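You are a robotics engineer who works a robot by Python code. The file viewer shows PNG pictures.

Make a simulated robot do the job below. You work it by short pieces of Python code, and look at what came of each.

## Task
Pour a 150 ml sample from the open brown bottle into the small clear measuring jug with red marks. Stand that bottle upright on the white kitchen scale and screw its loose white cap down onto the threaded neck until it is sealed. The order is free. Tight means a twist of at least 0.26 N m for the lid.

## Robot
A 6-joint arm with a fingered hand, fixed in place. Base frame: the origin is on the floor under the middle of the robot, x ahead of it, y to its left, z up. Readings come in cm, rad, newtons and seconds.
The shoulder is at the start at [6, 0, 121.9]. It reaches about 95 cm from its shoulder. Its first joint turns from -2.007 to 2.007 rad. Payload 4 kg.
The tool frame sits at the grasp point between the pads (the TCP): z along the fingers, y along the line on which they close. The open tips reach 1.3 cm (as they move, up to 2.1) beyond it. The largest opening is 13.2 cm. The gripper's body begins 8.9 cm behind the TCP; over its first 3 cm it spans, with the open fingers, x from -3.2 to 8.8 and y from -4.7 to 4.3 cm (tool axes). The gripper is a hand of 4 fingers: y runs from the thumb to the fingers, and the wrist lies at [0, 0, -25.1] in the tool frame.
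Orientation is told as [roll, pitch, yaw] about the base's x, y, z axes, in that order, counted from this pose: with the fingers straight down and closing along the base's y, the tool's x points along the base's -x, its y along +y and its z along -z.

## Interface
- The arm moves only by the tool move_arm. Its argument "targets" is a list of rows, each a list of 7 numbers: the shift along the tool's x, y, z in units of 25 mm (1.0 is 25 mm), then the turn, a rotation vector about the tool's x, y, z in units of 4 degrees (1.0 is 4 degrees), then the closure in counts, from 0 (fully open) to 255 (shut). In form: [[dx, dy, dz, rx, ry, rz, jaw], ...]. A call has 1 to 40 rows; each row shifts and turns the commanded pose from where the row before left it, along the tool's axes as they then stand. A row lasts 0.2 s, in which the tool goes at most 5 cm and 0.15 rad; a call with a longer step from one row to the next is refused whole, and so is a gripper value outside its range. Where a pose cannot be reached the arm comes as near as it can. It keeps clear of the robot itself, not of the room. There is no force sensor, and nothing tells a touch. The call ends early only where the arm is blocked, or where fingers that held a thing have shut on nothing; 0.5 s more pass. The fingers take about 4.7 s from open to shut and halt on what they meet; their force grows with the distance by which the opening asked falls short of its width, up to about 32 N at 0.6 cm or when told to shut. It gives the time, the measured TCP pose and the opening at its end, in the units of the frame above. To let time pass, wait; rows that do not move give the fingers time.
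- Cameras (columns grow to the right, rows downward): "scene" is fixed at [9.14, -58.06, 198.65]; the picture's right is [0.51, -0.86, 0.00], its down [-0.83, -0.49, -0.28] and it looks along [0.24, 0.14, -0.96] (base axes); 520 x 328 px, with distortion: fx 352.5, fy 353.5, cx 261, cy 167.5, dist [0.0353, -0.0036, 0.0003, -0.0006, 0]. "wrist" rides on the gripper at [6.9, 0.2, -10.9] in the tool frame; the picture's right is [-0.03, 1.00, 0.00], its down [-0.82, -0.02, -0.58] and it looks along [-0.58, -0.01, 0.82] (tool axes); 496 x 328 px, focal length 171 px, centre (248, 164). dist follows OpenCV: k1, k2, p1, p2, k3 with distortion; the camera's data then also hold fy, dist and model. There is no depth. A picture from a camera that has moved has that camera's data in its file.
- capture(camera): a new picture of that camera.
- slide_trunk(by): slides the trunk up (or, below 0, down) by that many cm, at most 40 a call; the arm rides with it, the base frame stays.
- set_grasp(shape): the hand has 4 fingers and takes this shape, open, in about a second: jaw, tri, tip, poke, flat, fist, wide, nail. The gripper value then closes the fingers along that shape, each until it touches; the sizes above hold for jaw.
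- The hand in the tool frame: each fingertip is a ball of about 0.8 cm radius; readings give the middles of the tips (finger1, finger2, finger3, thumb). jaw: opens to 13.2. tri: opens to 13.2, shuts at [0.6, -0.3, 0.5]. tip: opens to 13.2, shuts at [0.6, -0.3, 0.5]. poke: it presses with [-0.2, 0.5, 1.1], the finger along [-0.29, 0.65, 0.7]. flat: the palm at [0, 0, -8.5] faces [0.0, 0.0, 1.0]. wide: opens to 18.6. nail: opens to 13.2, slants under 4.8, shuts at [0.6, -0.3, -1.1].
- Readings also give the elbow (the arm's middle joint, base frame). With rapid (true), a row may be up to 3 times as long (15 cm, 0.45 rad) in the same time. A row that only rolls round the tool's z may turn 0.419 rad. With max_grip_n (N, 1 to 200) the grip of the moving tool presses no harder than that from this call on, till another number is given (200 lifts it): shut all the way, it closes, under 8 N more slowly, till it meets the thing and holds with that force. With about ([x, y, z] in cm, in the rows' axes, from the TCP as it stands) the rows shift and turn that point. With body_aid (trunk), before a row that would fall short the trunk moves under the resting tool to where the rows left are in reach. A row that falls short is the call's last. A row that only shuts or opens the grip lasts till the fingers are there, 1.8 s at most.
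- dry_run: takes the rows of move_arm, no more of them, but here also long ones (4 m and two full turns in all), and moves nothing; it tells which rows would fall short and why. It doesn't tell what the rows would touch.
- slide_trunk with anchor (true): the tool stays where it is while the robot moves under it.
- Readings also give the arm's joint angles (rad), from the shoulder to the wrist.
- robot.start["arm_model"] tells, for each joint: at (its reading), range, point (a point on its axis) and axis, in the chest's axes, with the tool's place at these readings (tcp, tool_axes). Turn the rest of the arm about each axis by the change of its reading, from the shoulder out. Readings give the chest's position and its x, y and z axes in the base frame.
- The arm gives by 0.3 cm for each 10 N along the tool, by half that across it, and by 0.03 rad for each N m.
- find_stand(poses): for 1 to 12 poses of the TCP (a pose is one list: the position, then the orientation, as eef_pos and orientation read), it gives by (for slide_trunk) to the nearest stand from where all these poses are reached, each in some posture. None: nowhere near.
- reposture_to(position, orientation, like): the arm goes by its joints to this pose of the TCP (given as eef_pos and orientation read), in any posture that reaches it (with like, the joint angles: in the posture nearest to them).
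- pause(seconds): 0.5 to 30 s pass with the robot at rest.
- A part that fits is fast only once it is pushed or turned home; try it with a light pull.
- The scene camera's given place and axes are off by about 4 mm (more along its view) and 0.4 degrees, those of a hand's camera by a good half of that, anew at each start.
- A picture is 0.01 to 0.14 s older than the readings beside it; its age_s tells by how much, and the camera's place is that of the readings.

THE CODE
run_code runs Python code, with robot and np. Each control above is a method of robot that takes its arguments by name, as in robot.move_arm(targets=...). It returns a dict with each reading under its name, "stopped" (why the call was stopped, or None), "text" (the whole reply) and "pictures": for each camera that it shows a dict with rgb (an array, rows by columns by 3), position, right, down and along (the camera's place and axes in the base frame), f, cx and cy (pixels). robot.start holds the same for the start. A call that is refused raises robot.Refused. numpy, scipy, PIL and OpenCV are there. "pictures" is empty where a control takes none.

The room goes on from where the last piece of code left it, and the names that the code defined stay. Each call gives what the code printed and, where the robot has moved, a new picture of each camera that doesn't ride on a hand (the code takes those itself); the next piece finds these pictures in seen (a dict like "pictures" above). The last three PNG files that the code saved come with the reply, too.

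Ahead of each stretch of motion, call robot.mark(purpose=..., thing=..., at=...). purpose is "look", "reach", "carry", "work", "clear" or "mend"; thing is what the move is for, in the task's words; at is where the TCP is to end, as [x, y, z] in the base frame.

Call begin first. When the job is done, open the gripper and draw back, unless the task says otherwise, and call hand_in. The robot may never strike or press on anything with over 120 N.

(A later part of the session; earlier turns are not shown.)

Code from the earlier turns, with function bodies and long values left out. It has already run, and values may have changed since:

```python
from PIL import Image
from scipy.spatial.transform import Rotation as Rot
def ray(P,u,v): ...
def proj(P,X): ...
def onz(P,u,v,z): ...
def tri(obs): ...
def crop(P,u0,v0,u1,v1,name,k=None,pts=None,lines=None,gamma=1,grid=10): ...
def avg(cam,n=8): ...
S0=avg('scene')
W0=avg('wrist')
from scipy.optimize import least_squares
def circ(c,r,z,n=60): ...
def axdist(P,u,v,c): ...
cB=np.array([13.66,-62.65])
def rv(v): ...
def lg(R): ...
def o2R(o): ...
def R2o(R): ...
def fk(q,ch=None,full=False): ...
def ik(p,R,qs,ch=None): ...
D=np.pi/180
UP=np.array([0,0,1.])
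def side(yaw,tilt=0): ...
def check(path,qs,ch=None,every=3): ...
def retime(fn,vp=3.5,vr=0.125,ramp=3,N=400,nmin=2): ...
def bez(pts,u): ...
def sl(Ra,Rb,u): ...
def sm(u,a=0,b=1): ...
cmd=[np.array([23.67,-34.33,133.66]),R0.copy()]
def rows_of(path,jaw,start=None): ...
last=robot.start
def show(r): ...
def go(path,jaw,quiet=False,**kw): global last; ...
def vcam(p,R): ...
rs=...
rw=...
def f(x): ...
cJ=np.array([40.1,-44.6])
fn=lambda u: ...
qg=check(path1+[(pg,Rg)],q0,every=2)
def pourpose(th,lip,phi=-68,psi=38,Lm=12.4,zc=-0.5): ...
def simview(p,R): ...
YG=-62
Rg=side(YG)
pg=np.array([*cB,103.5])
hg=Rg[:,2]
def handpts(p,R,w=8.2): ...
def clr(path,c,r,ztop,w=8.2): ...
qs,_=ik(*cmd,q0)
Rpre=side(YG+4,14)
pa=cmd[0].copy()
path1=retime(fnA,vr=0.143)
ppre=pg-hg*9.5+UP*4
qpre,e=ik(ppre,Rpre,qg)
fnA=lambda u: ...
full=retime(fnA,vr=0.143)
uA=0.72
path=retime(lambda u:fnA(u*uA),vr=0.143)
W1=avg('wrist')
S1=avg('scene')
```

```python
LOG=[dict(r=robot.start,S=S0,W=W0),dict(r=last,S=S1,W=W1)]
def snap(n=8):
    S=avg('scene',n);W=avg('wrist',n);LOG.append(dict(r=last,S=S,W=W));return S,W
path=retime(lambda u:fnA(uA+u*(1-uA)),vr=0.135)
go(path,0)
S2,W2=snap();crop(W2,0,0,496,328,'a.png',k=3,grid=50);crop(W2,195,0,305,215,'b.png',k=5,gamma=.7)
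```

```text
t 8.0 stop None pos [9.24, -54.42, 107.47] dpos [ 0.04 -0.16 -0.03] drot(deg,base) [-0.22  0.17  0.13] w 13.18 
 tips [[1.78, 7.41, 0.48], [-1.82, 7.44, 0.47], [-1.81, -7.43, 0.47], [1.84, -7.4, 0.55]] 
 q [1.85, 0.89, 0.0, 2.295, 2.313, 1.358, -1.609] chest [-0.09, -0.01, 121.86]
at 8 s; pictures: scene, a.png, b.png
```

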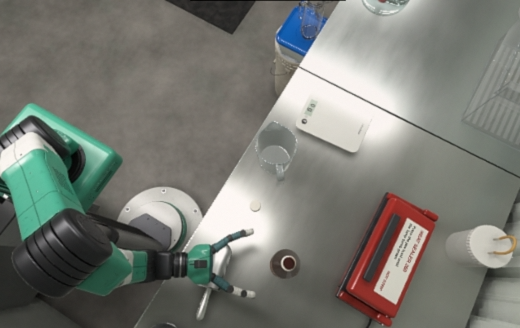

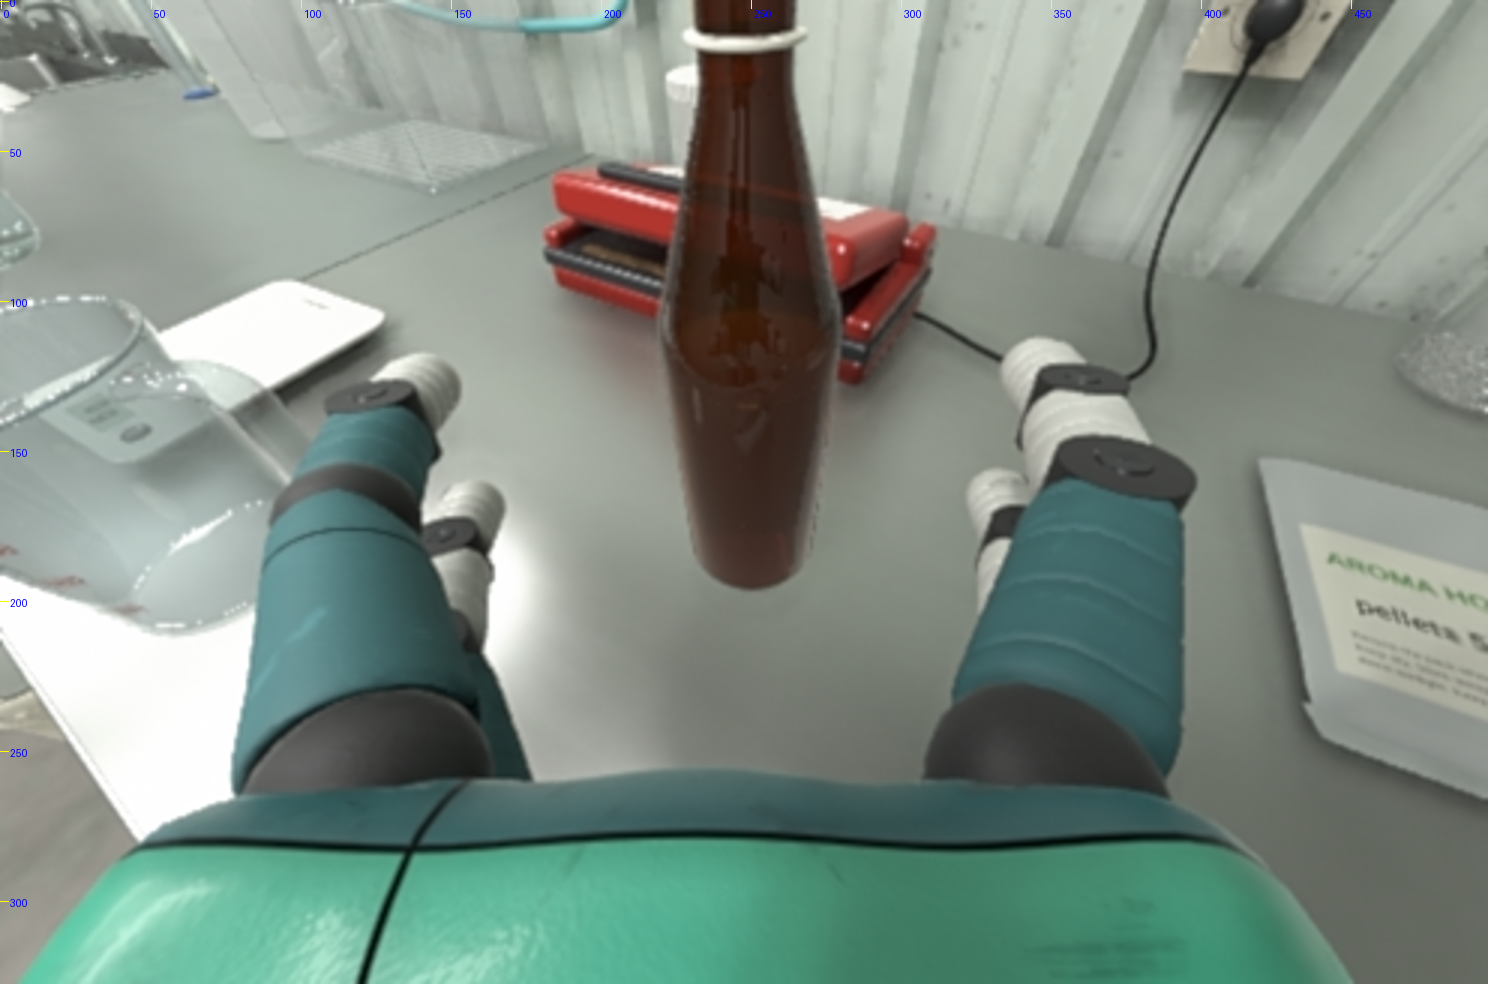

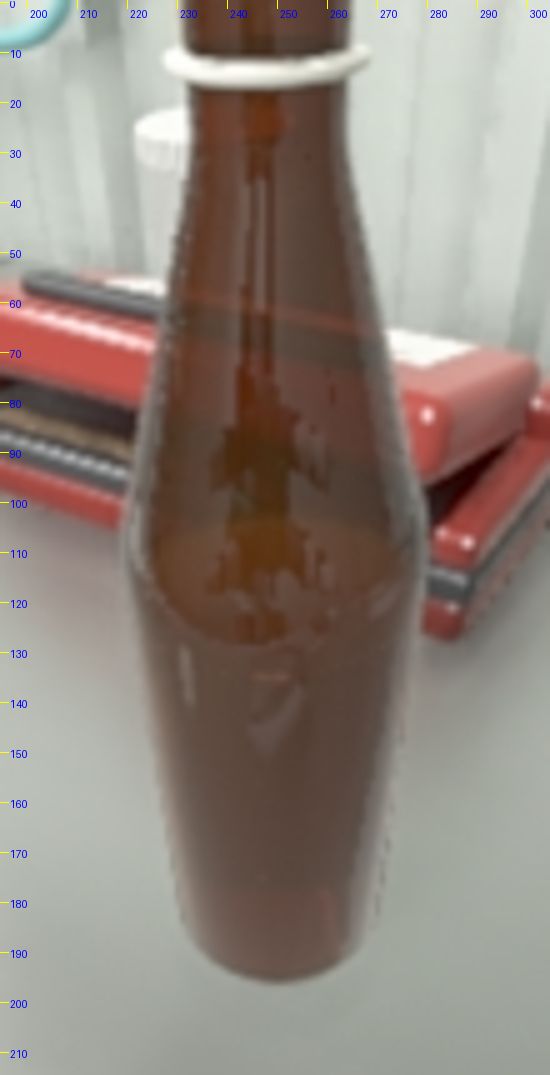

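```python
g=W2['rgb'][:,:,1]
def edge(v,u0,u1):
    gr=np.abs(np.diff(g[v,u0:u1]));i=gr.argmax();a=max(i-1,0);b=min(i+2,len(gr))
    return u0+.5+(gr[a:b]@np.arange(a,b))/gr[a:b].sum()
for v in (2,6,20,28,36,44,50,105,110,115,120,130,140,150,160,170,180):
    a=edge(v,212,240);b=edge(v,258,285);print(v,round(a,1),round(b,1),axdist(W2,a,v,cB),axdist(W2,b,v,cB))
print('ring',tri([(S0,287.9,262.7),(W0,37.5,21.7),(W2,247.8,11.3)]),tri([(W0,37.5,21.7),(W2,247.8,11.3)]))
L=[circ(cB,1.7,114.3),circ(cB,3.55,105.5),circ(cB,3.2,104.3),circ(cB,3.4,91)]
crop(W2,195,0,305,215,'b.png',k=5,gamma=.6,lines=[proj(W2,l) for l in L])
Q=dict(W2);Q['rgb']=np.clip((W2['rgb']-10)*3.2,0,255);crop(Q,210,80,290,205,'a.png',k=8)
```

```text
2 230.7 264.7 (1.9, np.float64(114.9)) (-0.77, np.float64(114.8))
6 231.2 264.6 (1.89, np.float64(114.6)) (-0.76, np.float64(114.6))
20 232.0 264.2 (1.91, np.float64(113.8)) (-0.78, np.float64(113.7))
28 232.5 264.2 (1.91, np.float64(113.2)) (-0.81, np.float64(113.2))
36 231.4 265.3 (2.05, np.float64(112.7)) (-0.93, np.float64(112.6))
44 230.3 266.8 (2.21, np.float64(112.1)) (-1.1, np.float64(112.0))
50 228.9 267.8 (2.38, np.float64(111.7)) (-1.23, np.float64(111.6))
105 222.8 280.5 (3.65, np.float64(106.4)) (-3.04, np.float64(106.2))
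110 222.9 280.7 (3.72, np.float64(105.8)) (-3.15, np.float64(105.6))
115 220.5 278.6 (4.09, np.float64(105.2)) (-2.98, np.float64(104.9))
120 221.6 279.3 (4.06, np.float64(104.5)) (-3.15, np.float64(104.2))
130 223.3 276.2 (4.04, np.float64(102.9)) (-2.93, np.float64(102.6))
140 224.6 272.6 (4.08, np.float64(101.3)) (-2.62, np.float64(100.8))
150 225.6 273.2 (4.17, np.float64(99.4)) (-2.87, np.float64(99.0))
160 226.7 271.4 (4.26, np.float64(97.3)) (-2.79, np.float64(96.7))
170 228.6 269.6 (4.23, np.float64(94.8)) (-2.7, np.float64(94.2))
180 229.8 267.6 (4.32, np.float64(92.1)) (-2.56, np.float64(91.3))
ring (array([ 13.84, -62.48, 114.34]), [0.23, 0.12, 0.34]) (array([ 13.92, -62.32, 114.41]), [0.22, 0.22])
at 8 s; pictures: b.png, a.png
```

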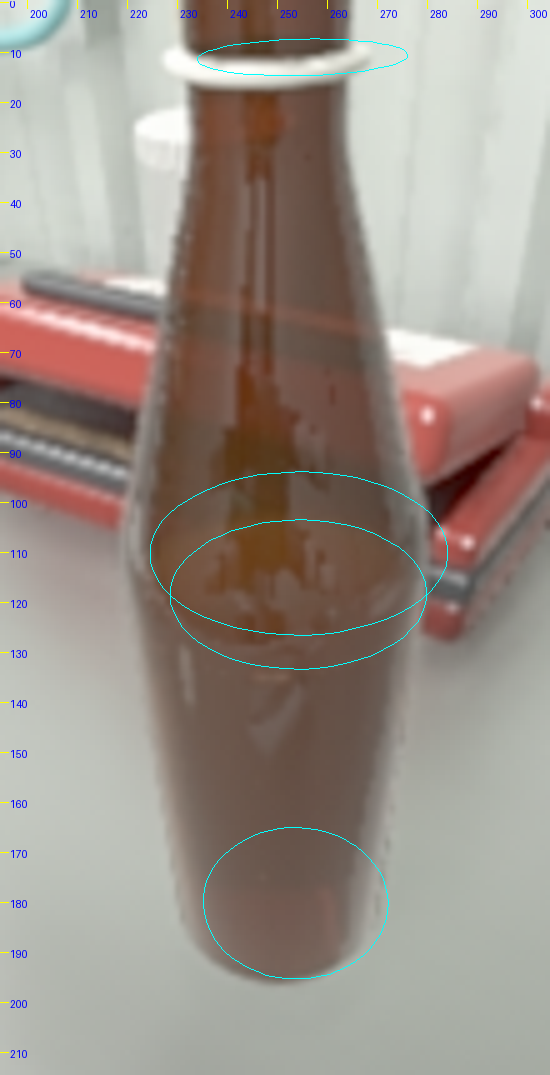

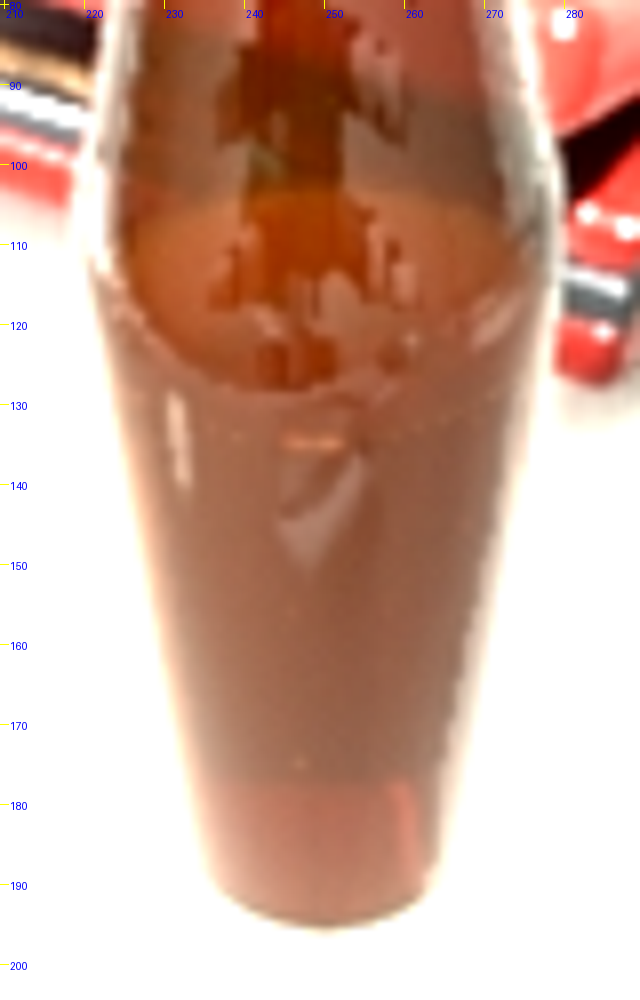

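```python
def tipsW(r): return np.array(r['eef_pos'])+np.array(r['fingertips'])@o2R(r['orientation']).T
def ball(P,c,r=0.8):
    d=c-P['position'];L=np.linalg.norm(d);d=d/L;a=np.cross(d,[0.3,.5,.8]);a/=np.linalg.norm(a);b=np.cross(d,a)
    t=np.linspace(0,2*np.pi,40);rr=r/np.sqrt(1-(r/L)**2)
    return proj(P,c+rr*(np.outer(np.cos(t),a)+np.outer(np.sin(t),b)))
ims=[]
for e in LOG:
    T=tipsW(e['r']);row=[]
    for c in T:
        u,v=proj(e['S'],c)[0].round().astype(int)
        row.append(np.array(crop(e['S'],u-10,v-10,u+10,v+10,'t.jpg',k=16,lines=[ball(e['S'],c)],grid=5)))
    ims.append(np.hstack(row))
Image.fromarray(np.vstack(ims)).save('a.png')
ims=[]
for e in (LOG[0],LOG[2]):
    T=tipsW(e['r']);row=[]
    for c in T:
        u,v=proj(e['W'],c)[0].round().astype(int)
        row.append(np.array(crop(e['W'],u-22,v-22,u+22,v+22,'t.jpg',k=8,lines=[ball(e['W'],c)])))
    ims.append(np.hstack(row))
Image.fromarray(np.vstack(ims)).save('b.png')
for e in LOG:
    R=o2R(e['r']['orientation']);print(R.T@(e['W']['position']-e['r']['eef_pos']),R.T@e['W']['along'])
```

```text
[  6.79086661   0.37       -10.86321457] [-0.57731671 -0.0143      0.81642309]
[  6.99203471   0.13244521 -10.85477816] [-0.57833652 -0.0138426   0.81566343]
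[  6.76503164   0.02454796 -11.07970416] [-0.5783279  -0.01378315  0.81569309]
at 8 s; pictures: a.png, b.png
```

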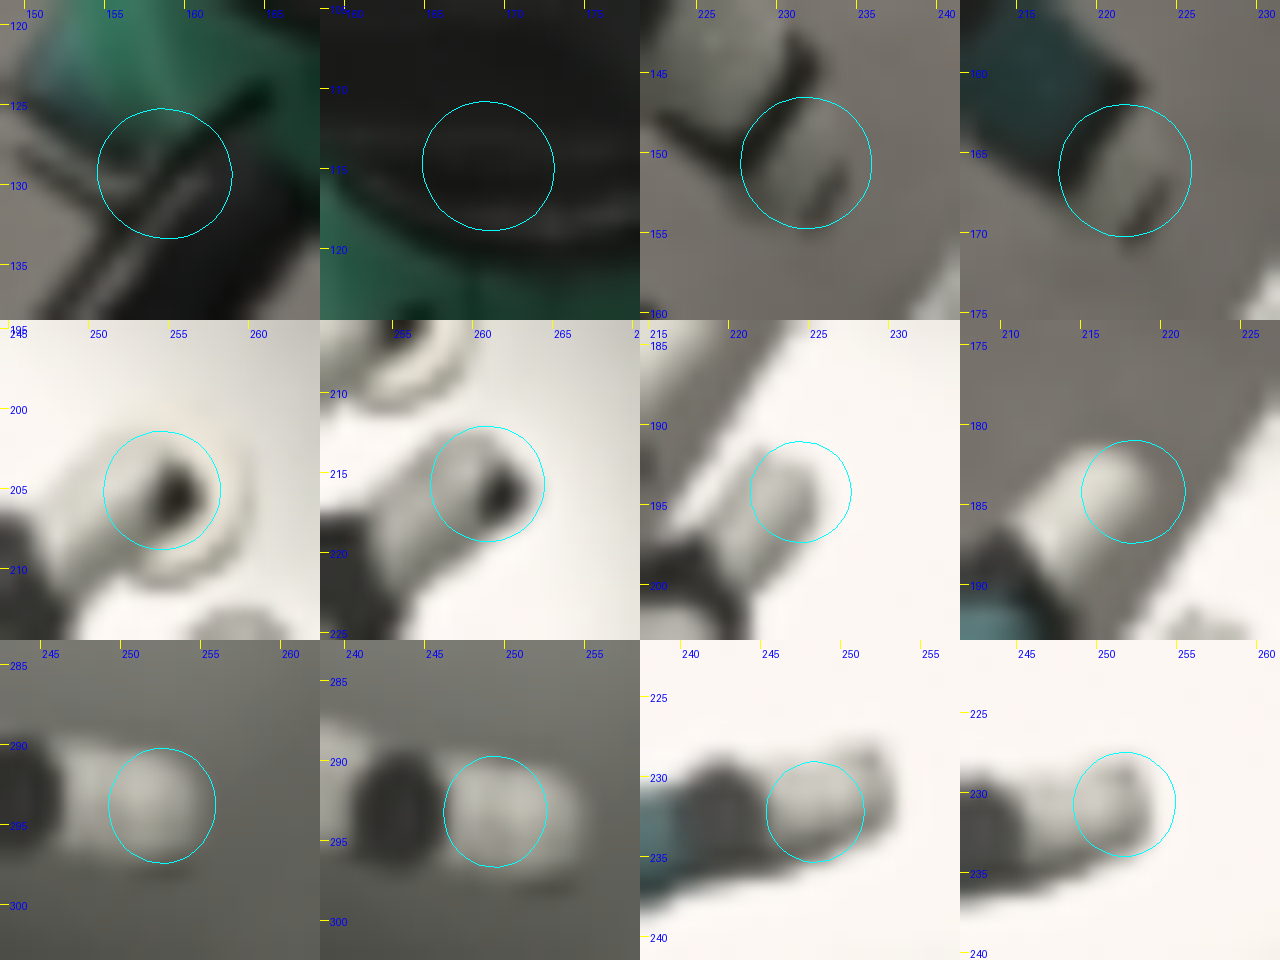

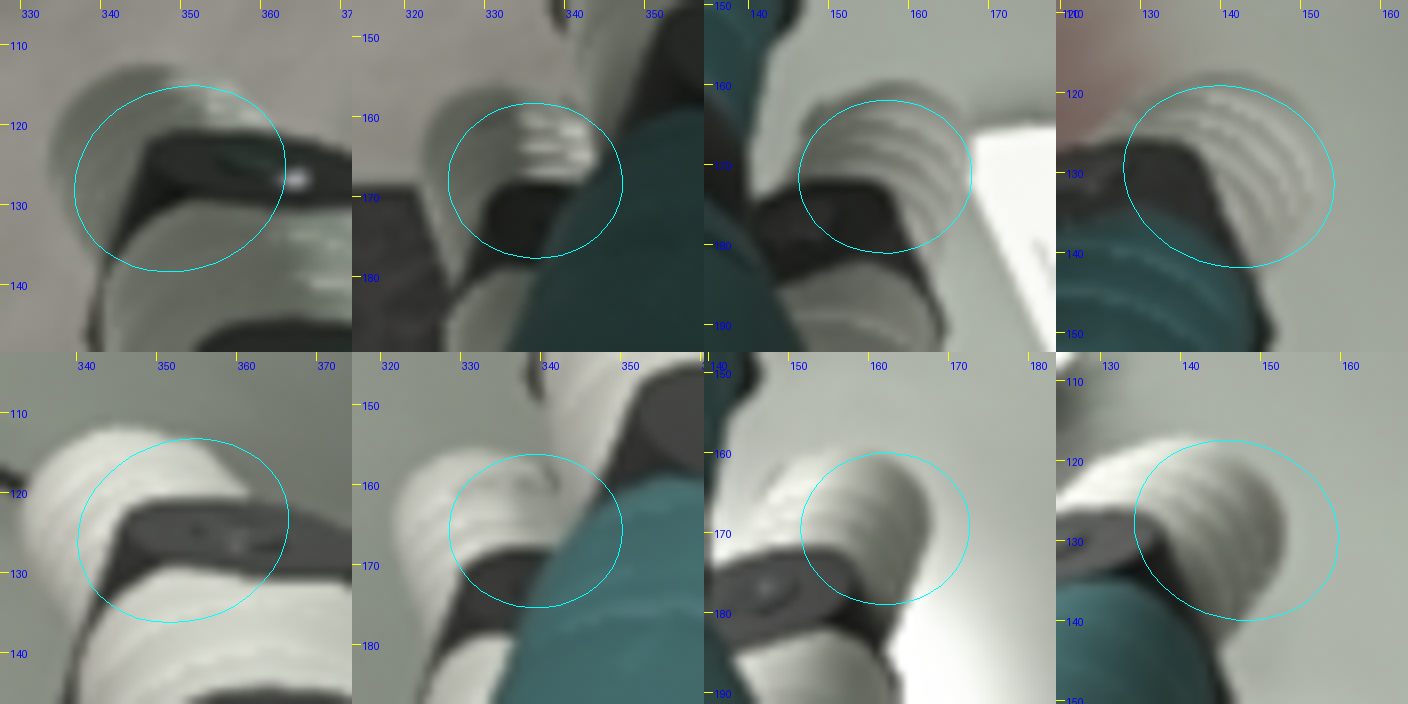

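```python
for e in LOG:
    r=e['r'];p,R=fk(np.array(r['joint angles']));Rm=o2R(r['orientation'])
    print('fk-eef',(p-r['eef_pos']).round(2),(lg(R@Rm.T)/D).round(2),'cam-eef',(e['W']['position']-Rm@[6.9,.2,-10.9]-r['eef_pos']).round(2))
Ms=[o2R(e['r']['orientation']).T@np.stack([e['W']['right'],e['W']['down'],e['W']['along']],1) for e in LOG]
CAMR0=Rot.from_matrix(Ms).mean().as_matrix();CAMp0=np.array([6.9,.2,-10.9])
SR0=np.stack([S0['right'],S0['down'],S0['along']],1);Sp0=np.array([9.14,-58.06,198.65])
def mk(P,pos,M):
    Q=dict(P);Q.update(position=pos,right=M[:,0],down=M[:,1],along=M[:,2]);return Q
def pose(e):
    r=e['r'];Rm=o2R(r['orientation']);W=e['W']
    Rc=np.stack([W['right'],W['down'],W['along']],1)@CAMR0.T
    R=Rot.from_matrix([Rm,Rc]).mean().as_matrix()
    return .75*np.array(r['eef_pos'])+.25*(W['position']-R@CAMp0),R
CAL=np.zeros(12)
def cS(e,c=None):
    c=CAL if c is None else c;return mk(e['S'],Sp0+c[:3],SR0@rv(c[3:6]))
def cW(e,c=None,dp=0):
    c=CAL if c is None else c;p,R=pose(e);return mk(e['W'],p+dp+R@(CAMp0+c[6:9]),R@CAMR0@rv(c[9:12]))
OBS={'cap':[('S',0,254.7,205.4),('W',0,201.7,77.8),('W',1,169.2,213.8)],
'btn':[('S',0,303.7,120.7),('W',0,216.4,169),('W',1,190.8,112),('W',2,44.7,143.8)],
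'ring':[('S',0,287.9,262.7),('W',0,37.5,21.7),('W',2,247.8,11.8)],
'mouth':[('S',0,288.5,262.8),('W',0,24.5,20)],
'seam':[('S',0,298,66.3),('W',0,248.5,197.5),('W',1,163,69.5)]}
tipobsW=np.array([[347.8,125.3],[334.0,166.7],[156.2,170.0],[138.9,130.0]])
tipobsS=[(0,2,231.2,151.0),(0,3,221.0,166.5),(1,0,254.1,205.1),(1,1,260.2,215.8),(1,2,222.7,194.3),(1,3,216.5,184.4),(2,0,251.8,293.9),(2,3,250.3,231.0)]
names=list(OBS);X0=np.array([tri([(LOG[i][k],u,v) for k,i,u,v in OBS[n]])[0] for n in names])
def res(x):
    c=x[:12];dp=x[12:21].reshape(3,3);X=x[21:].reshape(-1,3);o=[]
    for n,Xi in zip(names,X):
        for k,i,u,v in OBS[n]:
            P=cS(LOG[i],c) if k=='S' else cW(LOG[i],c,dp[i]);o+=list((proj(P,Xi)[0]-[u,v])/.5)
    P=mk(W0,CAMp0+c[6:9],CAMR0@rv(c[9:12]));o+=list((proj(P,robot.start['fingertips'])-tipobsW).ravel()/1.)
    for i,j,u,v in tipobsS:
        p,R=pose(LOG[i]);o+=list((proj(cS(LOG[i],c),p+dp[i]+R@robot.start['fingertips'][j])[0]-[u,v])/.8)
    return np.r_[o,c[:3]/.35,c[3:6]/.005,c[6:9]/.2,c[9:]/.003,dp.ravel()/.06]
s=least_squares(res,np.r_[np.zeros(21),X0.ravel()]);CAL=s.x[:12]
print(CAL.round(4),s.x[12:21].round(2));print(dict(zip(names,s.x[21:].reshape(-1,3).round(2).tolist())));print(s.fun.round(1))
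```

```text
fk-eef [ 0.06  0.09 -0.03] [-0.03 -0.08  0.02] cam-eef [ 0.11  0.17 -0.04]
fk-eef [-0.06  0.05 -0.02] [-0.07  0.1   0.1 ] cam-eef [0.07 0.1  0.02]
fk-eef [-0.01  0.01 -0.1 ] [-0.06  0.01 -0.16] cam-eef [ 0.04  0.27 -0.09]
[ 4.890e-02  1.372e-01 -1.476e-01  0.000e+00  4.400e-03  3.100e-03
 -1.378e-01  3.378e-01 -2.780e-02 -3.900e-03 -1.600e-03 -3.000e-04] [ 0.01 -0.02  0.   -0.02  0.01 -0.01  0.    0.01  0.01]
{'cap': [24.69, -46.95, 92.26], 'btn': [56.5, -46.81, 92.22], 'ring': [13.89, -62.74, 114.11], 'mouth': [13.84, -62.78, 115.72], 'seam': [74.42, -35.28, 90.15]}
[-0.6 -1.4 -0.4  0.5  0.3  0.9  0.   0.5  1.3  0.8  0.5  0.8 -0.1 -0.1
  0.3 -0.4  0.1 -0.2  0.1 -0.   0.3 -0.3  0.  -0.2  0.8  0.5 -0.7  0.
 -1.  -0.6 -0.5  0.2  0.2 -0.1 -0.2  0.   0.9 -0.8 -0.7 -0.2 -0.5 -0.1
 -0.8  0.5 -0.4  0.3  0.7  0.5  0.6  0.3 -0.2  0.4  0.4  0.   0.1  0.4
 -0.4  0.   0.9  0.6 -0.7  1.7 -0.1 -1.3 -0.5 -0.1  0.2 -0.3  0.  -0.3
  0.1 -0.1  0.1  0.1  0.2]
at 8 s; pictures: none, as the robot has not moved
```

```python
cB=np.array([13.87,-62.75])
s0=cS(LOG[0]);w0,w1,w2=[cW(e) for e in LOG]
for v,a,b in [(2,230.7,264.7),(28,232.5,264.2),(36,231.4,265.3),(50,228.9,267.8),(80,224,274.5),(100,220,279.6),(105,219.3,280.4),(110,219.6,280.5),(115,220.2,280),(130,222.5,277.8),(160,226.7,273.7),(180,229.8,270.7)]:
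    print(v,axdist(w2,a,v,cB),axdist(w2,b,v,cB))
def oncyl(P,u,v,c,r,far=False):
    o,d=ray(P,u,v);q=o[:2]-c;A=d[:2]@d[:2];B=q@d[:2];C=q@q-r*r
    t=(-B+(1 if far else -1)*np.sqrt(max(B*B-A*C,0)))/A;return o+t*d
print('base',oncyl(w2,250.3,196,cB,3.45),oncyl(w0,147.3,37,cB,3.45))
print('liq',oncyl(w2,249,103,cB,3.25,True),oncyl(w2,249,135,cB,3.25))
rim={0:(s0,rs),1:(w0,rw[:3]+rw[3:7]+rw[7:]),2:(w1,[(165,96),(168,103.3),(172,109),(180,117.3),(187.5,123),(200,129),(210,131.3),(219,129),(223,121),(220.5,113.5),(214,103.5),(206,96.5)]),3:(w2,[(22,99),(34,99.3),(45,104),(46.5,110),(41,118),(30,126),(12,136),(2,141)])}
def fit(dd,x0):
    f=lambda x:[np.linalg.norm(onz(P,u,v,x[2])[:2]-x[:2])-x[3] for P,L in dd for u,v in L]
    s=least_squares(f,x0,loss='soft_l1',f_scale=.1);print(s.x.round(2),s.fun.round(2));return s.x
JR=fit(rim.values(),[40,-44.6,105,5.5])
bot=[(s0,[(274,144.7),(267,146.3),(261,151.5),(281,146),(286,150.5),(289,156.5)]),(w0,[(205,133.5),(209,138),(214,141),(219,141.8),(224,140.3)]),(w1,[(157,137),(161,136),(168,136),(175,138),(179,140),(184,144),(189,152),(190,154.5)]),(w2,[(48,190),(54,182),(63,174),(71,169.5),(83,166)])]
JB=fit(bot,[40,-44.6,91.5,4.5])
L=[circ(JR[:2],JR[3],JR[2]),circ(JB[:2],JB[3],JB[2])]
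crop(w1,140,72,250,182,'a.png',gamma=1.8,lines=[proj(w1,l) for l in L],k=7)
crop(w2,0,85,115,220,'b.png',gamma=1.8,lines=[proj(w2,l) for l in L],k=7)
crop(s0,245,112,310,190,'c.png',lines=[proj(s0,l) for l in L],k=10)
```

```text
2 (1.36, np.float64(114.7)) (-1.33, np.float64(114.7))
28 (1.36, np.float64(113.1)) (-1.37, np.float64(113.0))
36 (1.51, np.float64(112.5)) (-1.5, np.float64(112.5))
50 (1.84, np.float64(111.5)) (-1.79, np.float64(111.4))
80 (2.63, np.float64(108.9)) (-2.66, np.float64(108.8))
100 (3.36, np.float64(106.8)) (-3.44, np.float64(106.7))
105 (3.52, np.float64(106.2)) (-3.6, np.float64(106.1))
110 (3.58, np.float64(105.6)) (-3.69, np.float64(105.5))
115 (3.61, np.float64(104.9)) (-3.72, np.float64(104.8))
130 (3.64, np.float64(102.7)) (-3.7, np.float64(102.5))
160 (3.76, np.float64(96.9)) (-3.72, np.float64(96.7))
180 (3.82, np.float64(91.5)) (-3.68, np.float64(91.3))
base [ 12.13604157 -59.76740245  90.41555174] [ 15.18852657 -59.56189905  90.21313878]
liq [ 15.64537936 -65.47222852 104.14112301] [ 12.24596985 -59.93485772 103.87593516]
[ 40.94 -44.77 104.5    5.86] [ 0.13  0.17  0.02 -0.05 -0.18 -0.32 -0.51 -0.14 -0.02  0.04  0.01  0.06
  0.03  0.19  0.24  0.01  0.03 -0.05  0.07 -0.16  0.15  0.01 -0.14 -0.22
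 -0.24 -0.2  -0.2  -0.11 -0.18 -0.11 -0.19  0.07  0.06  0.15  0.04 -0.01
  0.13  0.23  0.15  0.12  0.2 ]
[ 40.77 -44.69  90.62   4.74] [ 0.15  0.13  0.14  0.29  0.15  0.2   0.07 -0.05 -0.01 -0.06 -0.3  -0.17
 -0.19 -0.16 -0.16 -0.15 -0.19 -0.24 -0.11 -0.09  0.19  0.58  0.69  0.49]
at 8 s; pictures: a.png, b.png, c.png
```

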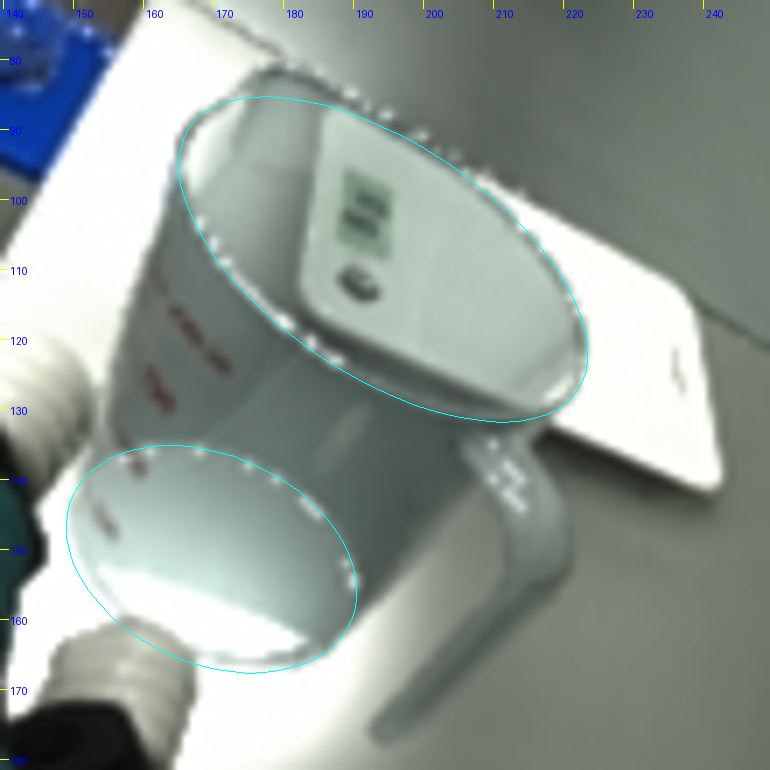

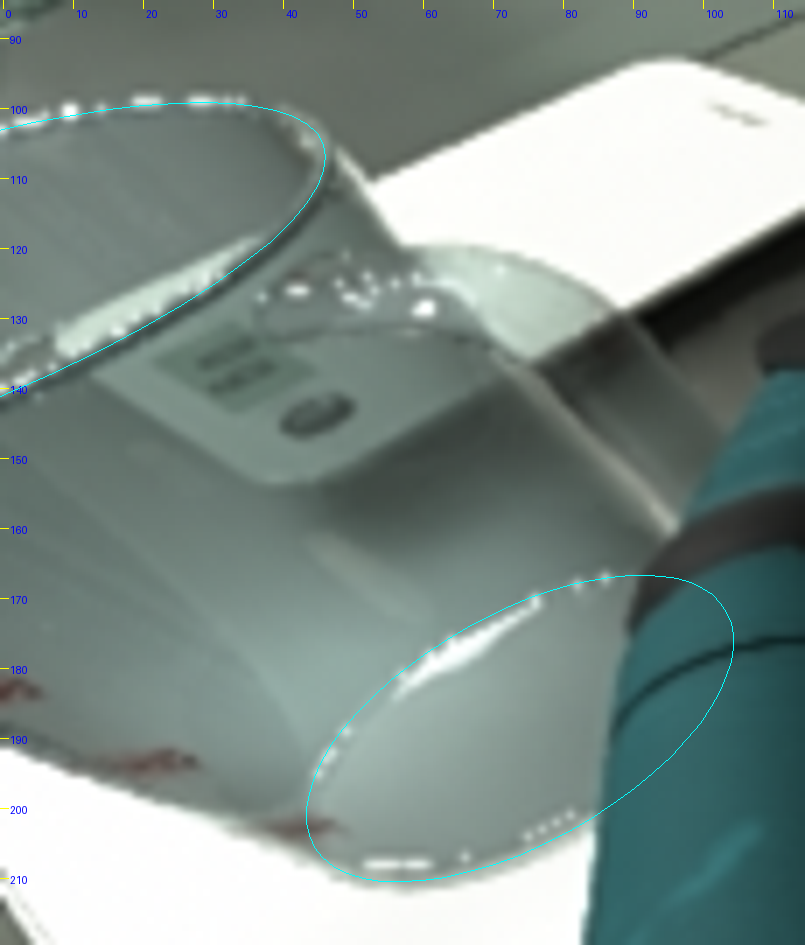

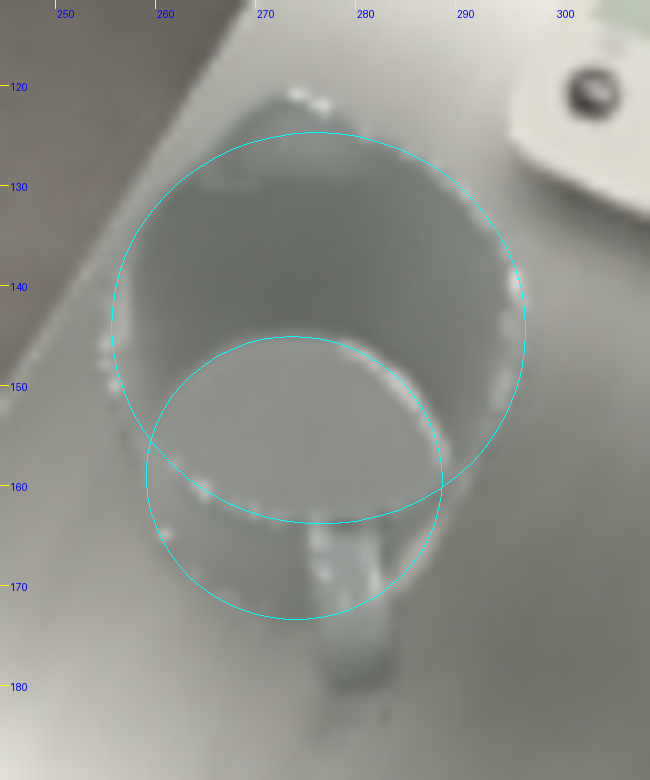

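```python
cJ=np.array([40.85,-44.7]);ZT=90.3
pg=np.array([*cB,102.8])+hg*0.5
pa,Ra=cmd[0].copy(),cmd[1].copy()
path=retime(lambda u:(bez([pa,pg-hg*4+UP*.5,pg],u),sl(Ra,Rg,min(1,u*1.15))),vp=2.0,vr=.08)
check(path,last['joint angles'])
go(path,np.linspace(0,55,len(path)).round())
S3,W3=snap(4)
w3=cW(LOG[-1]);g=w3['rgb'][:,:,1]
crop(w3,0,0,496,328,'a.png',k=2,grid=50,lines=[proj(w3,circ(cB,r,z)) for r,z in((3.7,104),(3.7,100),(3.5,90.3),(2.65,108.85))])
```

```text
0 [  9.4 -54.6 107.3] [ 1.85  0.9   2.29  2.32  1.37 -1.61] err0.00 marg0.11 dq0.01 wr [ -4. -34. 113.] el [ -3. -32. 143.]
3 [ 11.2 -57.8 105. ] [ 1.77  1.03  2.18  2.42  1.47 -1.62] err0.00 marg0.18 dq0.05 wr [ -1. -36. 109.] el [ -1. -35. 139.]
6 [ 13.4 -62.  103.1] [ 1.68  1.18  2.    2.54  1.59 -1.59] err0.00 marg0.27 dq0.06 wr [  2. -40. 103.] el [  2. -37. 133.]
8 [ 14.1 -63.2 102.8] [ 1.66  1.19  1.95  2.56  1.58 -1.57] err0.00 marg0.29 dq0.01 wr [  2. -41. 103.] el [  3. -37. 133.]
t 10.2 stop None pos [14.18, -63.19, 102.74] dpos [ 0.08  0.   -0.06] drot(deg,base) [ 0.16 -0.15  0.14] w 10.09 
 tips [[1.87, 5.69, 0.49], [-1.72, 5.73, 0.65], [-1.76, -5.66, 0.69], [1.75, -5.8, 0.42]] 
 q [1.66, 1.194, 0.0, 1.953, 2.562, 1.574, -1.571] chest [-0.08, 0.01, 121.86]
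at 10 s; pictures: scene, a.png
```

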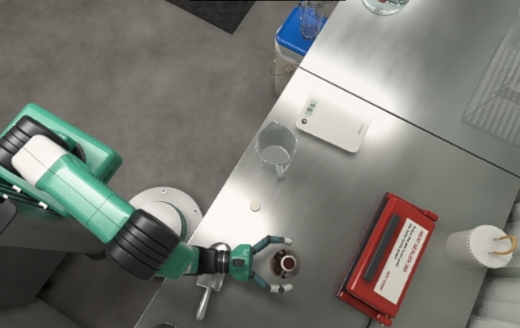

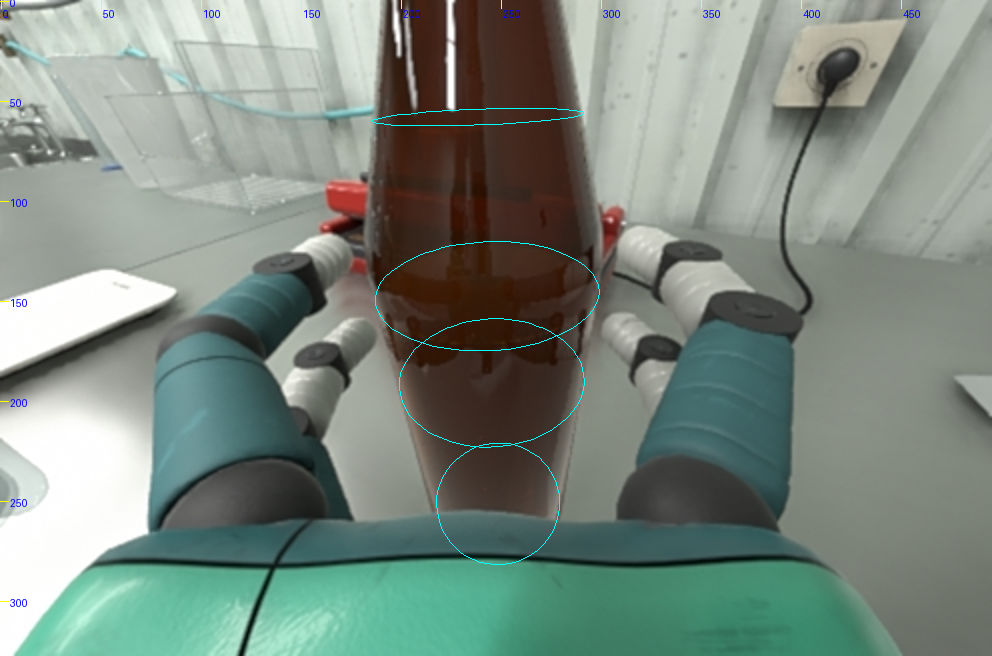

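```python
def hold(jaw,n=1,**kw): return go([(cmd[0].copy(),cmd[1].copy())]*n,jaw,**kw)
hold(255)
S4,W4=snap(4);w4=cW(LOG[-1]);s4=cS(LOG[-1])
crop(w4,0,0,496,328,'a.png',k=2,grid=50,lines=[proj(w4,circ(cB,r,z)) for r,z in((3.7,104),(3.7,100),(3.5,90.3),(2.65,108.85))])
crop(s4,225,225,315,305,'b.png',k=10,lines=[proj(s4,circ(cB,1.7,114.1))])
```

```text
t 12.7 stop None pos [14.22, -63.2, 102.77] dpos [ 0.12 -0.01 -0.03] drot(deg,base) [ 0.07 -0.14  0.2 ] w 6.28 
 tips [[1.83, 4.01, 0.47], [-1.79, 3.94, 0.49], [-1.82, -3.88, 0.55], [1.77, -3.97, 0.43]] 
 q [1.66, 1.194, 0.0, 1.953, 2.564, 1.576, -1.571] chest [-0.07, 0.01, 121.86]
at 13 s; pictures: scene, a.png, b.png
```

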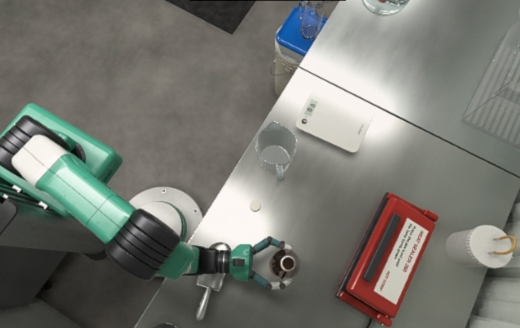

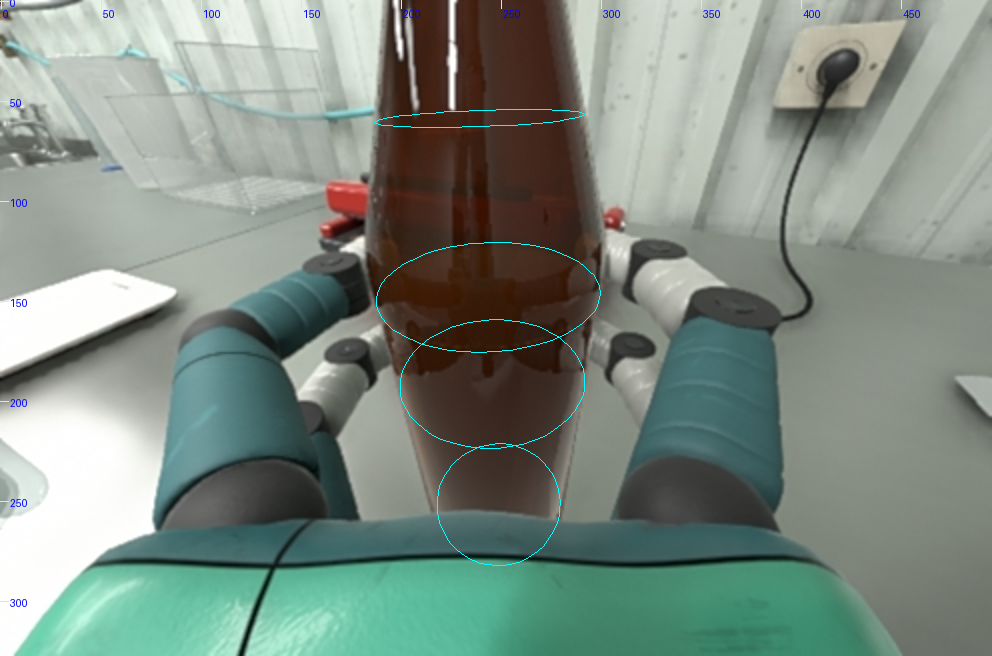

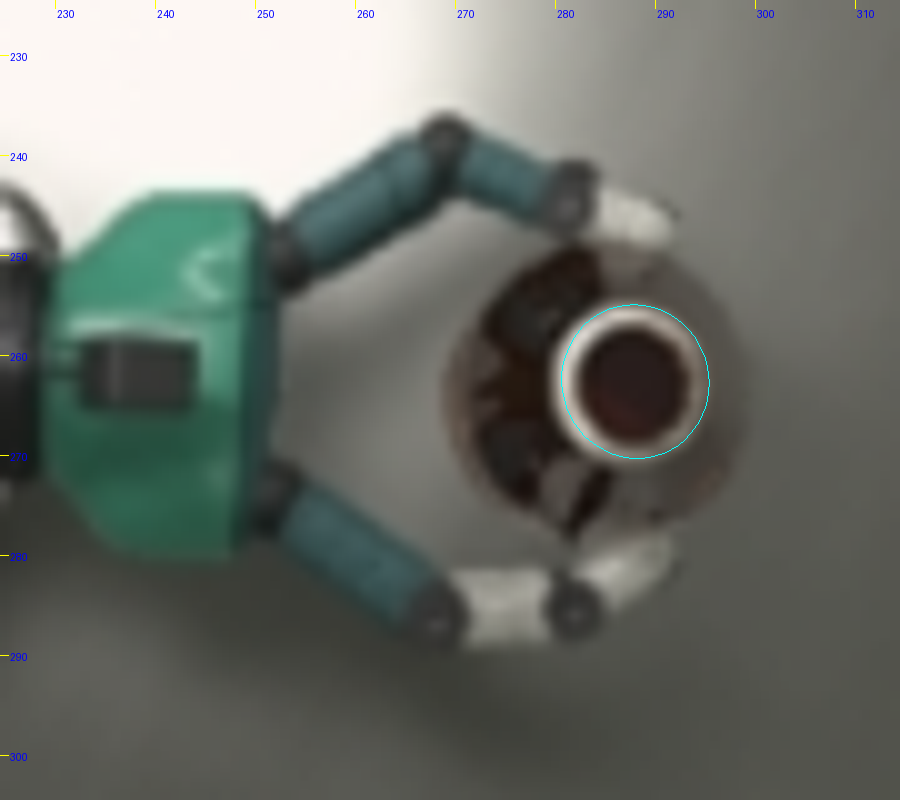

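```python
Lm=12.98;ZC=-0.8;HB=115.75-ZT
hs=np.array([0,.4,14.8,15.8,16.5,18.55,21.15,22.2,22.8,HB]);ro=np.array([3.4,3.7,3.7,3.58,3.42,2.66,1.82,1.5,1.36,1.34])
def vol_tilt(th,wall=.35,head=0):
    h=np.linspace(.5,HB,600);r=np.interp(h,hs,ro)-wall;rl=r[-1]
    s=((h-HB)*np.cos(th*D)-head)/np.sin(th*D)+rl
    c=np.clip(s/r,-1,1);return np.trapezoid(r*r*(np.arccos(c)-c*np.sqrt(1-c*c)),h)
print('V0',np.pi*3.35**2*(104-ZT-.5));print([(t,round(vol_tilt(t))) for t in range(60,95,2)])
PHI=-74;PSI=30
dP=np.array([np.cos(PHI*D),np.sin(PHI*D),0])
def botpts(p,R):
    h=np.linspace(0,HB,52);r=np.interp(h,hs,ro);r[np.abs(h-23.8)<.3]=1.7;t=np.linspace(0,2*np.pi,36)
    X=np.stack([np.repeat(h-HB+Lm,36),np.outer(r,np.cos(t)).ravel(),ZC+np.outer(r,np.sin(t)).ravel()],1);return p+X@R.T
jugpts=np.vstack([circ(cJ,4.8+(z-ZT)/14.5*1.15,z,48) for z in np.linspace(ZT,104.9,16)]+[np.array([[*(cJ+k*np.array([-.85,-.52])),z] for k in(6,7,8,9,10,10.7) for z in(95,99,103.5)]),np.array([[*(cJ+7.2*np.array([.85,.52])),104.9]])])
from scipy.spatial import cKDTree
JT=cKDTree(jugpts)
def PP(th):
    o=np.interp(th,[0,50,60,70,76,90],[-13,-6,-3.5,-1.2,-.3,0.2]);z=np.interp(th,[0,50,60,70,76,82,90],[121,111.2,109.5,109,108.8,108.4,107.8])
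    return pourpose(th,np.array([*cJ,z])+o*dP,PHI,PSI,Lm,ZC)
def report(path):
    print('bottle-jug',[round(float(JT.query(botpts(*x))[0].min()),1) for x in path])
    print('bottle-table',[round(float(botpts(*x)[:,2].min()-ZT),1) for x in path])
    print('hand-jug',[round(float(JT.query(handpts(*x,7))[0].min()),1) for x in path])
pp=[PP(t) for t in(50,55,60,65,70,76,80,84,88)];report(pp)
pa,Ra=cmd[0].copy(),cmd[1].copy();pb,Rb=PP(50)
def fnC(u):
    p=bez([pa,pa+[0,1,9],[20,-42,110],[28,-31,108],pb],u)
    th=50*sm(u,.3,1.0);yaw=YG+(PHI+90-PSI-YG)*sm(u,.05,.85)
    Ru=side(yaw);ax=np.cross(UP,dP);return p,rv(ax*th*D)@Ru
print(np.abs(fnC(1)[1]-Rb).max())
pathC=retime(fnC,vp=2.4,vr=.085,ramp=4);print(len(pathC));report(pathC);q=check(pathC,last['joint angles']);check(pp,q,every=2)
def ov(p,R):
    a=simview(p,R);m=(a!=128).any(2);b=W4['rgb'].astype(np.uint8)//2;b[m]=a[m];return b
Image.fromarray(np.vstack([np.hstack([ov(*x) for x in I]) for I in([fnC(.7),fnC(.85),PP(50)],[PP(65),PP(78),PP(86)])])).save('a.png')
```

```text
V0 465.38611092483126
[(60, 647), (62, 647), (64, 645), (66, 643), (68, 638), (70, 631), (72, 620), (74, 606), (76, 586), (78, 558), (80, 518), (82, 462), (84, 398), (86, 330), (88, 262), (90, 195), (92, 132), (94, 77)]
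bottle-jug [4.2, 3.2, 2.1, 1.6, 1.2, 1.2, 1.4, 1.5, 1.6]
bottle-table [2.9, 3.7, 4.6, 6.2, 7.9, 10.1, 11.5, 13.0, 14.4]
hand-jug [4.5, 4.2, 3.9, 3.5, 3.2, 3.1, 3.5, 3.8, 4.1]
2.220446049250313e-16
25
bottle-jug [18.0, 17.8, 17.3, 16.1, 14.7, 13.3, 12.0, 10.9, 10.1, 9.6, 9.5, 9.7, 10.0, 9.4, 8.9, 8.5, 8.0, 7.4, 6.8, 6.2, 5.7, 5.1, 4.6, 4.3, 4.2]
bottle-table [0.4, 1.4, 2.7, 4.0, 5.0, 5.6, 6.1, 6.3, 6.3, 6.3, 6.1, 6.0, 5.8, 5.6, 5.5, 5.3, 5.2, 5.0, 4.9, 4.7, 4.4, 3.9, 3.5, 3.1, 2.9]
hand-jug [14.7, 14.6, 14.0, 12.9, 11.3, 9.9, 8.9, 8.6, 9.1, 10.1, 9.9, 10.1, 10.5, 11.1, 10.8, 10.0, 9.4, 7.9, 6.6, 5.8, 5.2, 4.8, 4.6, 4.5, 4.5]
0 [ 14.1 -63.1 103.2] [ 1.66  1.18  1.96  2.56  1.57 -1.57] err0.00 marg0.29 dq0.01 wr [  2. -41. 103.] el [  3. -37. 133.]
3 [ 14.8 -60.5 106.8] [ 1.67  1.08  2.09  2.52  1.6  -1.59] err0.00 marg0.29 dq0.06 wr [  2. -39. 107.] el [  3. -36. 137.]
6 [ 16.9 -54.4 108.8] [ 1.71  1.02  2.24  2.31  1.65 -1.66] err0.00 marg0.24 dq0.08 wr [  1. -35. 109.] el [  1. -35. 139.]
9 [ 19.6 -48.1 109.2] [ 1.75  0.96  2.35  2.08  1.59 -1.67] err0.00 marg0.21 dq0.07 wr [  0. -32. 111.] el [ -0. -34. 141.]
12 [ 22.5 -42.5 108.9] [ 1.74  0.89  2.42  1.92  1.45 -1.56] err0.00 marg0.14 dq0.05 wr [  1. -31. 113.] el [  0. -32. 144.]
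15 [ 25.5 -37.7 108.1] [ 1.69  0.85  2.46  1.82  1.35 -1.38] err0.00 marg0.10 dq0.06 wr [  2. -30. 115.] el [  2. -31. 145.]
18 [ 29.3 -33.2 106.8] [ 1.58  0.84  2.5   1.79  1.28 -1.18] err0.00 marg0.07 dq0.06 wr [  6. -29. 115.] el [  6. -32. 145.]
21 [ 34.5 -29.6 104.7] [ 1.38  0.87  2.53  1.93  1.27 -1.06] err0.00 marg0.03 dq0.07 wr [ 11. -28. 114.] el [ 12. -32. 144.]
24 [ 37.  -28.6 103.5] [ 1.29  0.91  2.53  2.02  1.29 -1.05] err0.00 marg0.04 dq0.01 wr [ 14. -27. 113.] el [ 15. -32. 143.]
0 [ 37.  -28.6 103.5] [ 1.29  0.91  2.53  2.02  1.29 -1.05] err0.00 marg0.04 dq0.00 wr [ 14. -27. 113.] el [ 15. -32. 143.]
2 [ 37.3 -29.9 103.8] [ 1.29  0.85  2.44  1.92  1.17 -0.74] err0.00 marg0.13 dq0.16 wr [ 15. -30. 115.] el [ 15. -30. 145.]
4 [ 37.7 -31.3 105.4] [ 1.29  0.78  2.34  1.75  1.08 -0.37] err0.00 marg0.23 dq0.19 wr [ 16. -33. 117.] el [ 14. -29. 147.]
6 [ 37.9 -31.9 107.2] [ 1.29  0.73  2.25  1.58  1.05 -0.01] err0.00 marg0.32 dq0.13 wr [ 16. -36. 120.] el [ 14. -28. 149.]
8 [ 38.  -32.1 108.4] [1.29 0.71 2.18 1.45 1.06 0.25] err0.00 marg0.38 dq0.13 wr [ 17. -38. 121.] el [ 14. -27. 149.]
at 13 s; pictures: a.png
```

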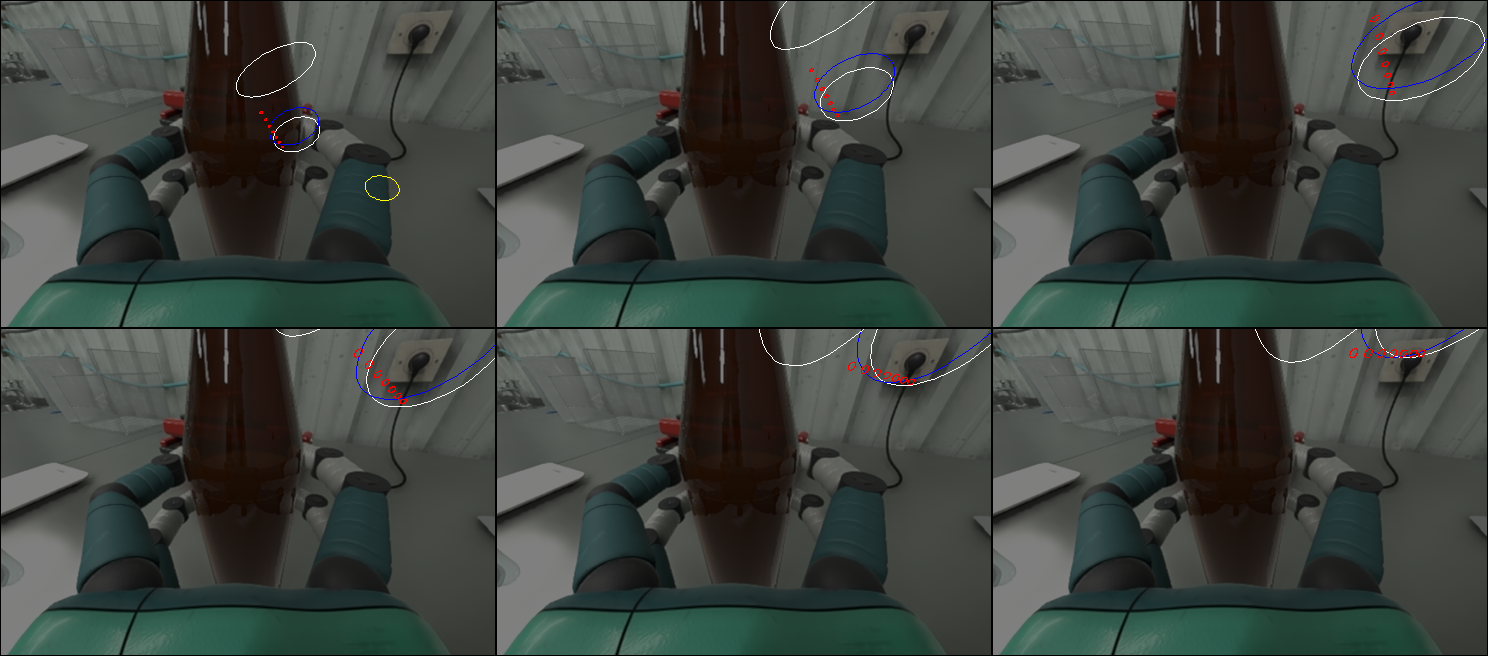

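```python
PHI=-72;dP=np.array([np.cos(PHI*D),np.sin(PHI*D),0])
def PP(th):
    o=np.interp(th,[0,50,60,70,78,90],[-13,-6,-3.5,-.9,.6,1.2]);z=np.interp(th,[0,50,60,70,78,82,90],[121,111.8,110.3,110,109.6,109.2,108.3])
    return pourpose(th,np.array([*cJ,z])+o*dP,PHI,PSI,Lm,ZC)
pb,Rb=PP(52)
def fnC(u):
    p=bez([pa,pa+[0,.5,9],[21,-43,110],[29,-32,108.5],pb],u)
    th=52*sm(u,.3,1.0);yaw=YG+(PHI+90-PSI-YG)*sm(u,.05,.85)
    return p,rv(np.cross(UP,dP)*th*D)@side(yaw)
pathC=retime(fnC,vp=2.4,vr=.085,ramp=4);report(pathC);q=check(pathC,last['joint angles'],every=6)
t=robot.dry_run(targets=rows_of(pathC,255))['text'];print(t)
if 'every row is in reach' in t:
    robot.mark(purpose='carry',thing='open brown bottle',at=[float(x) for x in pb])
    go(pathC,255)
    S5,W5=snap();w5=cW(LOG[-1]);s5=cS(LOG[-1])
    crop(w5,0,0,496,328,'a.png',k=2,grid=50);crop(w5,310,0,496,125,'b.png',gamma=1.5,k=8)
```

```text
bottle-jug [18.1, 17.9, 17.3, 16.1, 14.6, 13.1, 11.7, 10.4, 9.5, 8.9, 8.7, 8.8, 9.2, 8.7, 8.2, 7.8, 7.3, 6.8, 6.3, 5.8, 5.3, 4.9, 4.5, 4.3, 4.2]
bottle-table [0.4, 1.4, 2.7, 4.1, 5.1, 5.7, 6.1, 6.4, 6.4, 6.4, 6.3, 6.2, 6.0, 5.9, 5.8, 5.7, 5.6, 5.6, 5.5, 5.4, 5.2, 4.9, 4.4, 4.1, 3.9]
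hand-jug [14.7, 14.6, 14.0, 12.9, 11.2, 9.7, 8.6, 8.2, 8.6, 9.6, 9.4, 9.5, 9.8, 10.3, 9.8, 9.1, 8.6, 7.4, 6.1, 5.1, 4.6, 4.5, 4.4, 4.3, 4.3]
0 [ 14.1 -63.2 103.2] [ 1.66  1.18  1.96  2.56  1.57 -1.57] err0.00 marg0.29 dq0.01 wr [  2. -41. 103.] el [  3. -37. 133.]
6 [ 17.4 -54.7 108.9] [ 1.71  1.02  2.22  2.3   1.64 -1.65] err0.00 marg0.25 dq0.08 wr [  1. -35. 109.] el [  1. -35. 139.]
12 [ 23.1 -43.3 109.1] [ 1.72  0.88  2.39  1.91  1.42 -1.5 ] err0.00 marg0.18 dq0.05 wr [  1. -32. 114.] el [  1. -32. 144.]
18 [ 29.4 -34.3 107.4] [ 1.57  0.82  2.44  1.74  1.26 -1.09] err0.00 marg0.13 dq0.07 wr [  6. -31. 116.] el [  6. -31. 146.]
24 [ 36.5 -29.  104.2] [ 1.32  0.87  2.49  1.93  1.24 -0.96] err0.00 marg0.07 dq0.01 wr [ 13. -28. 114.] el [ 14. -31. 144.]
every row is in reach
fingertips at the last pose, as now bent (base frame): [[36.1, -33.0, 102.4], [35.2, -30.3, 100.2], [37.7, -25.1, 105.6], [38.5, -27.8, 107.8]]
t 18.1 stop None pos [36.58, -29.01, 104.29] dpos [ 0.1  -0.01  0.07] drot(deg,base) [-0.02  0.1  -0.02] w 6.26 
 tips [[1.83, 4.01, 0.47], [-1.79, 3.94, 0.49], [-1.81, -3.84, 0.54], [1.77, -3.97, 0.43]] 
 q [1.312, 0.866, 0.0, 2.491, 1.934, 1.232, -0.951] chest [-0.06, -0.01, 121.86]
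at 18 s; pictures: scene, a.png, b.png
```

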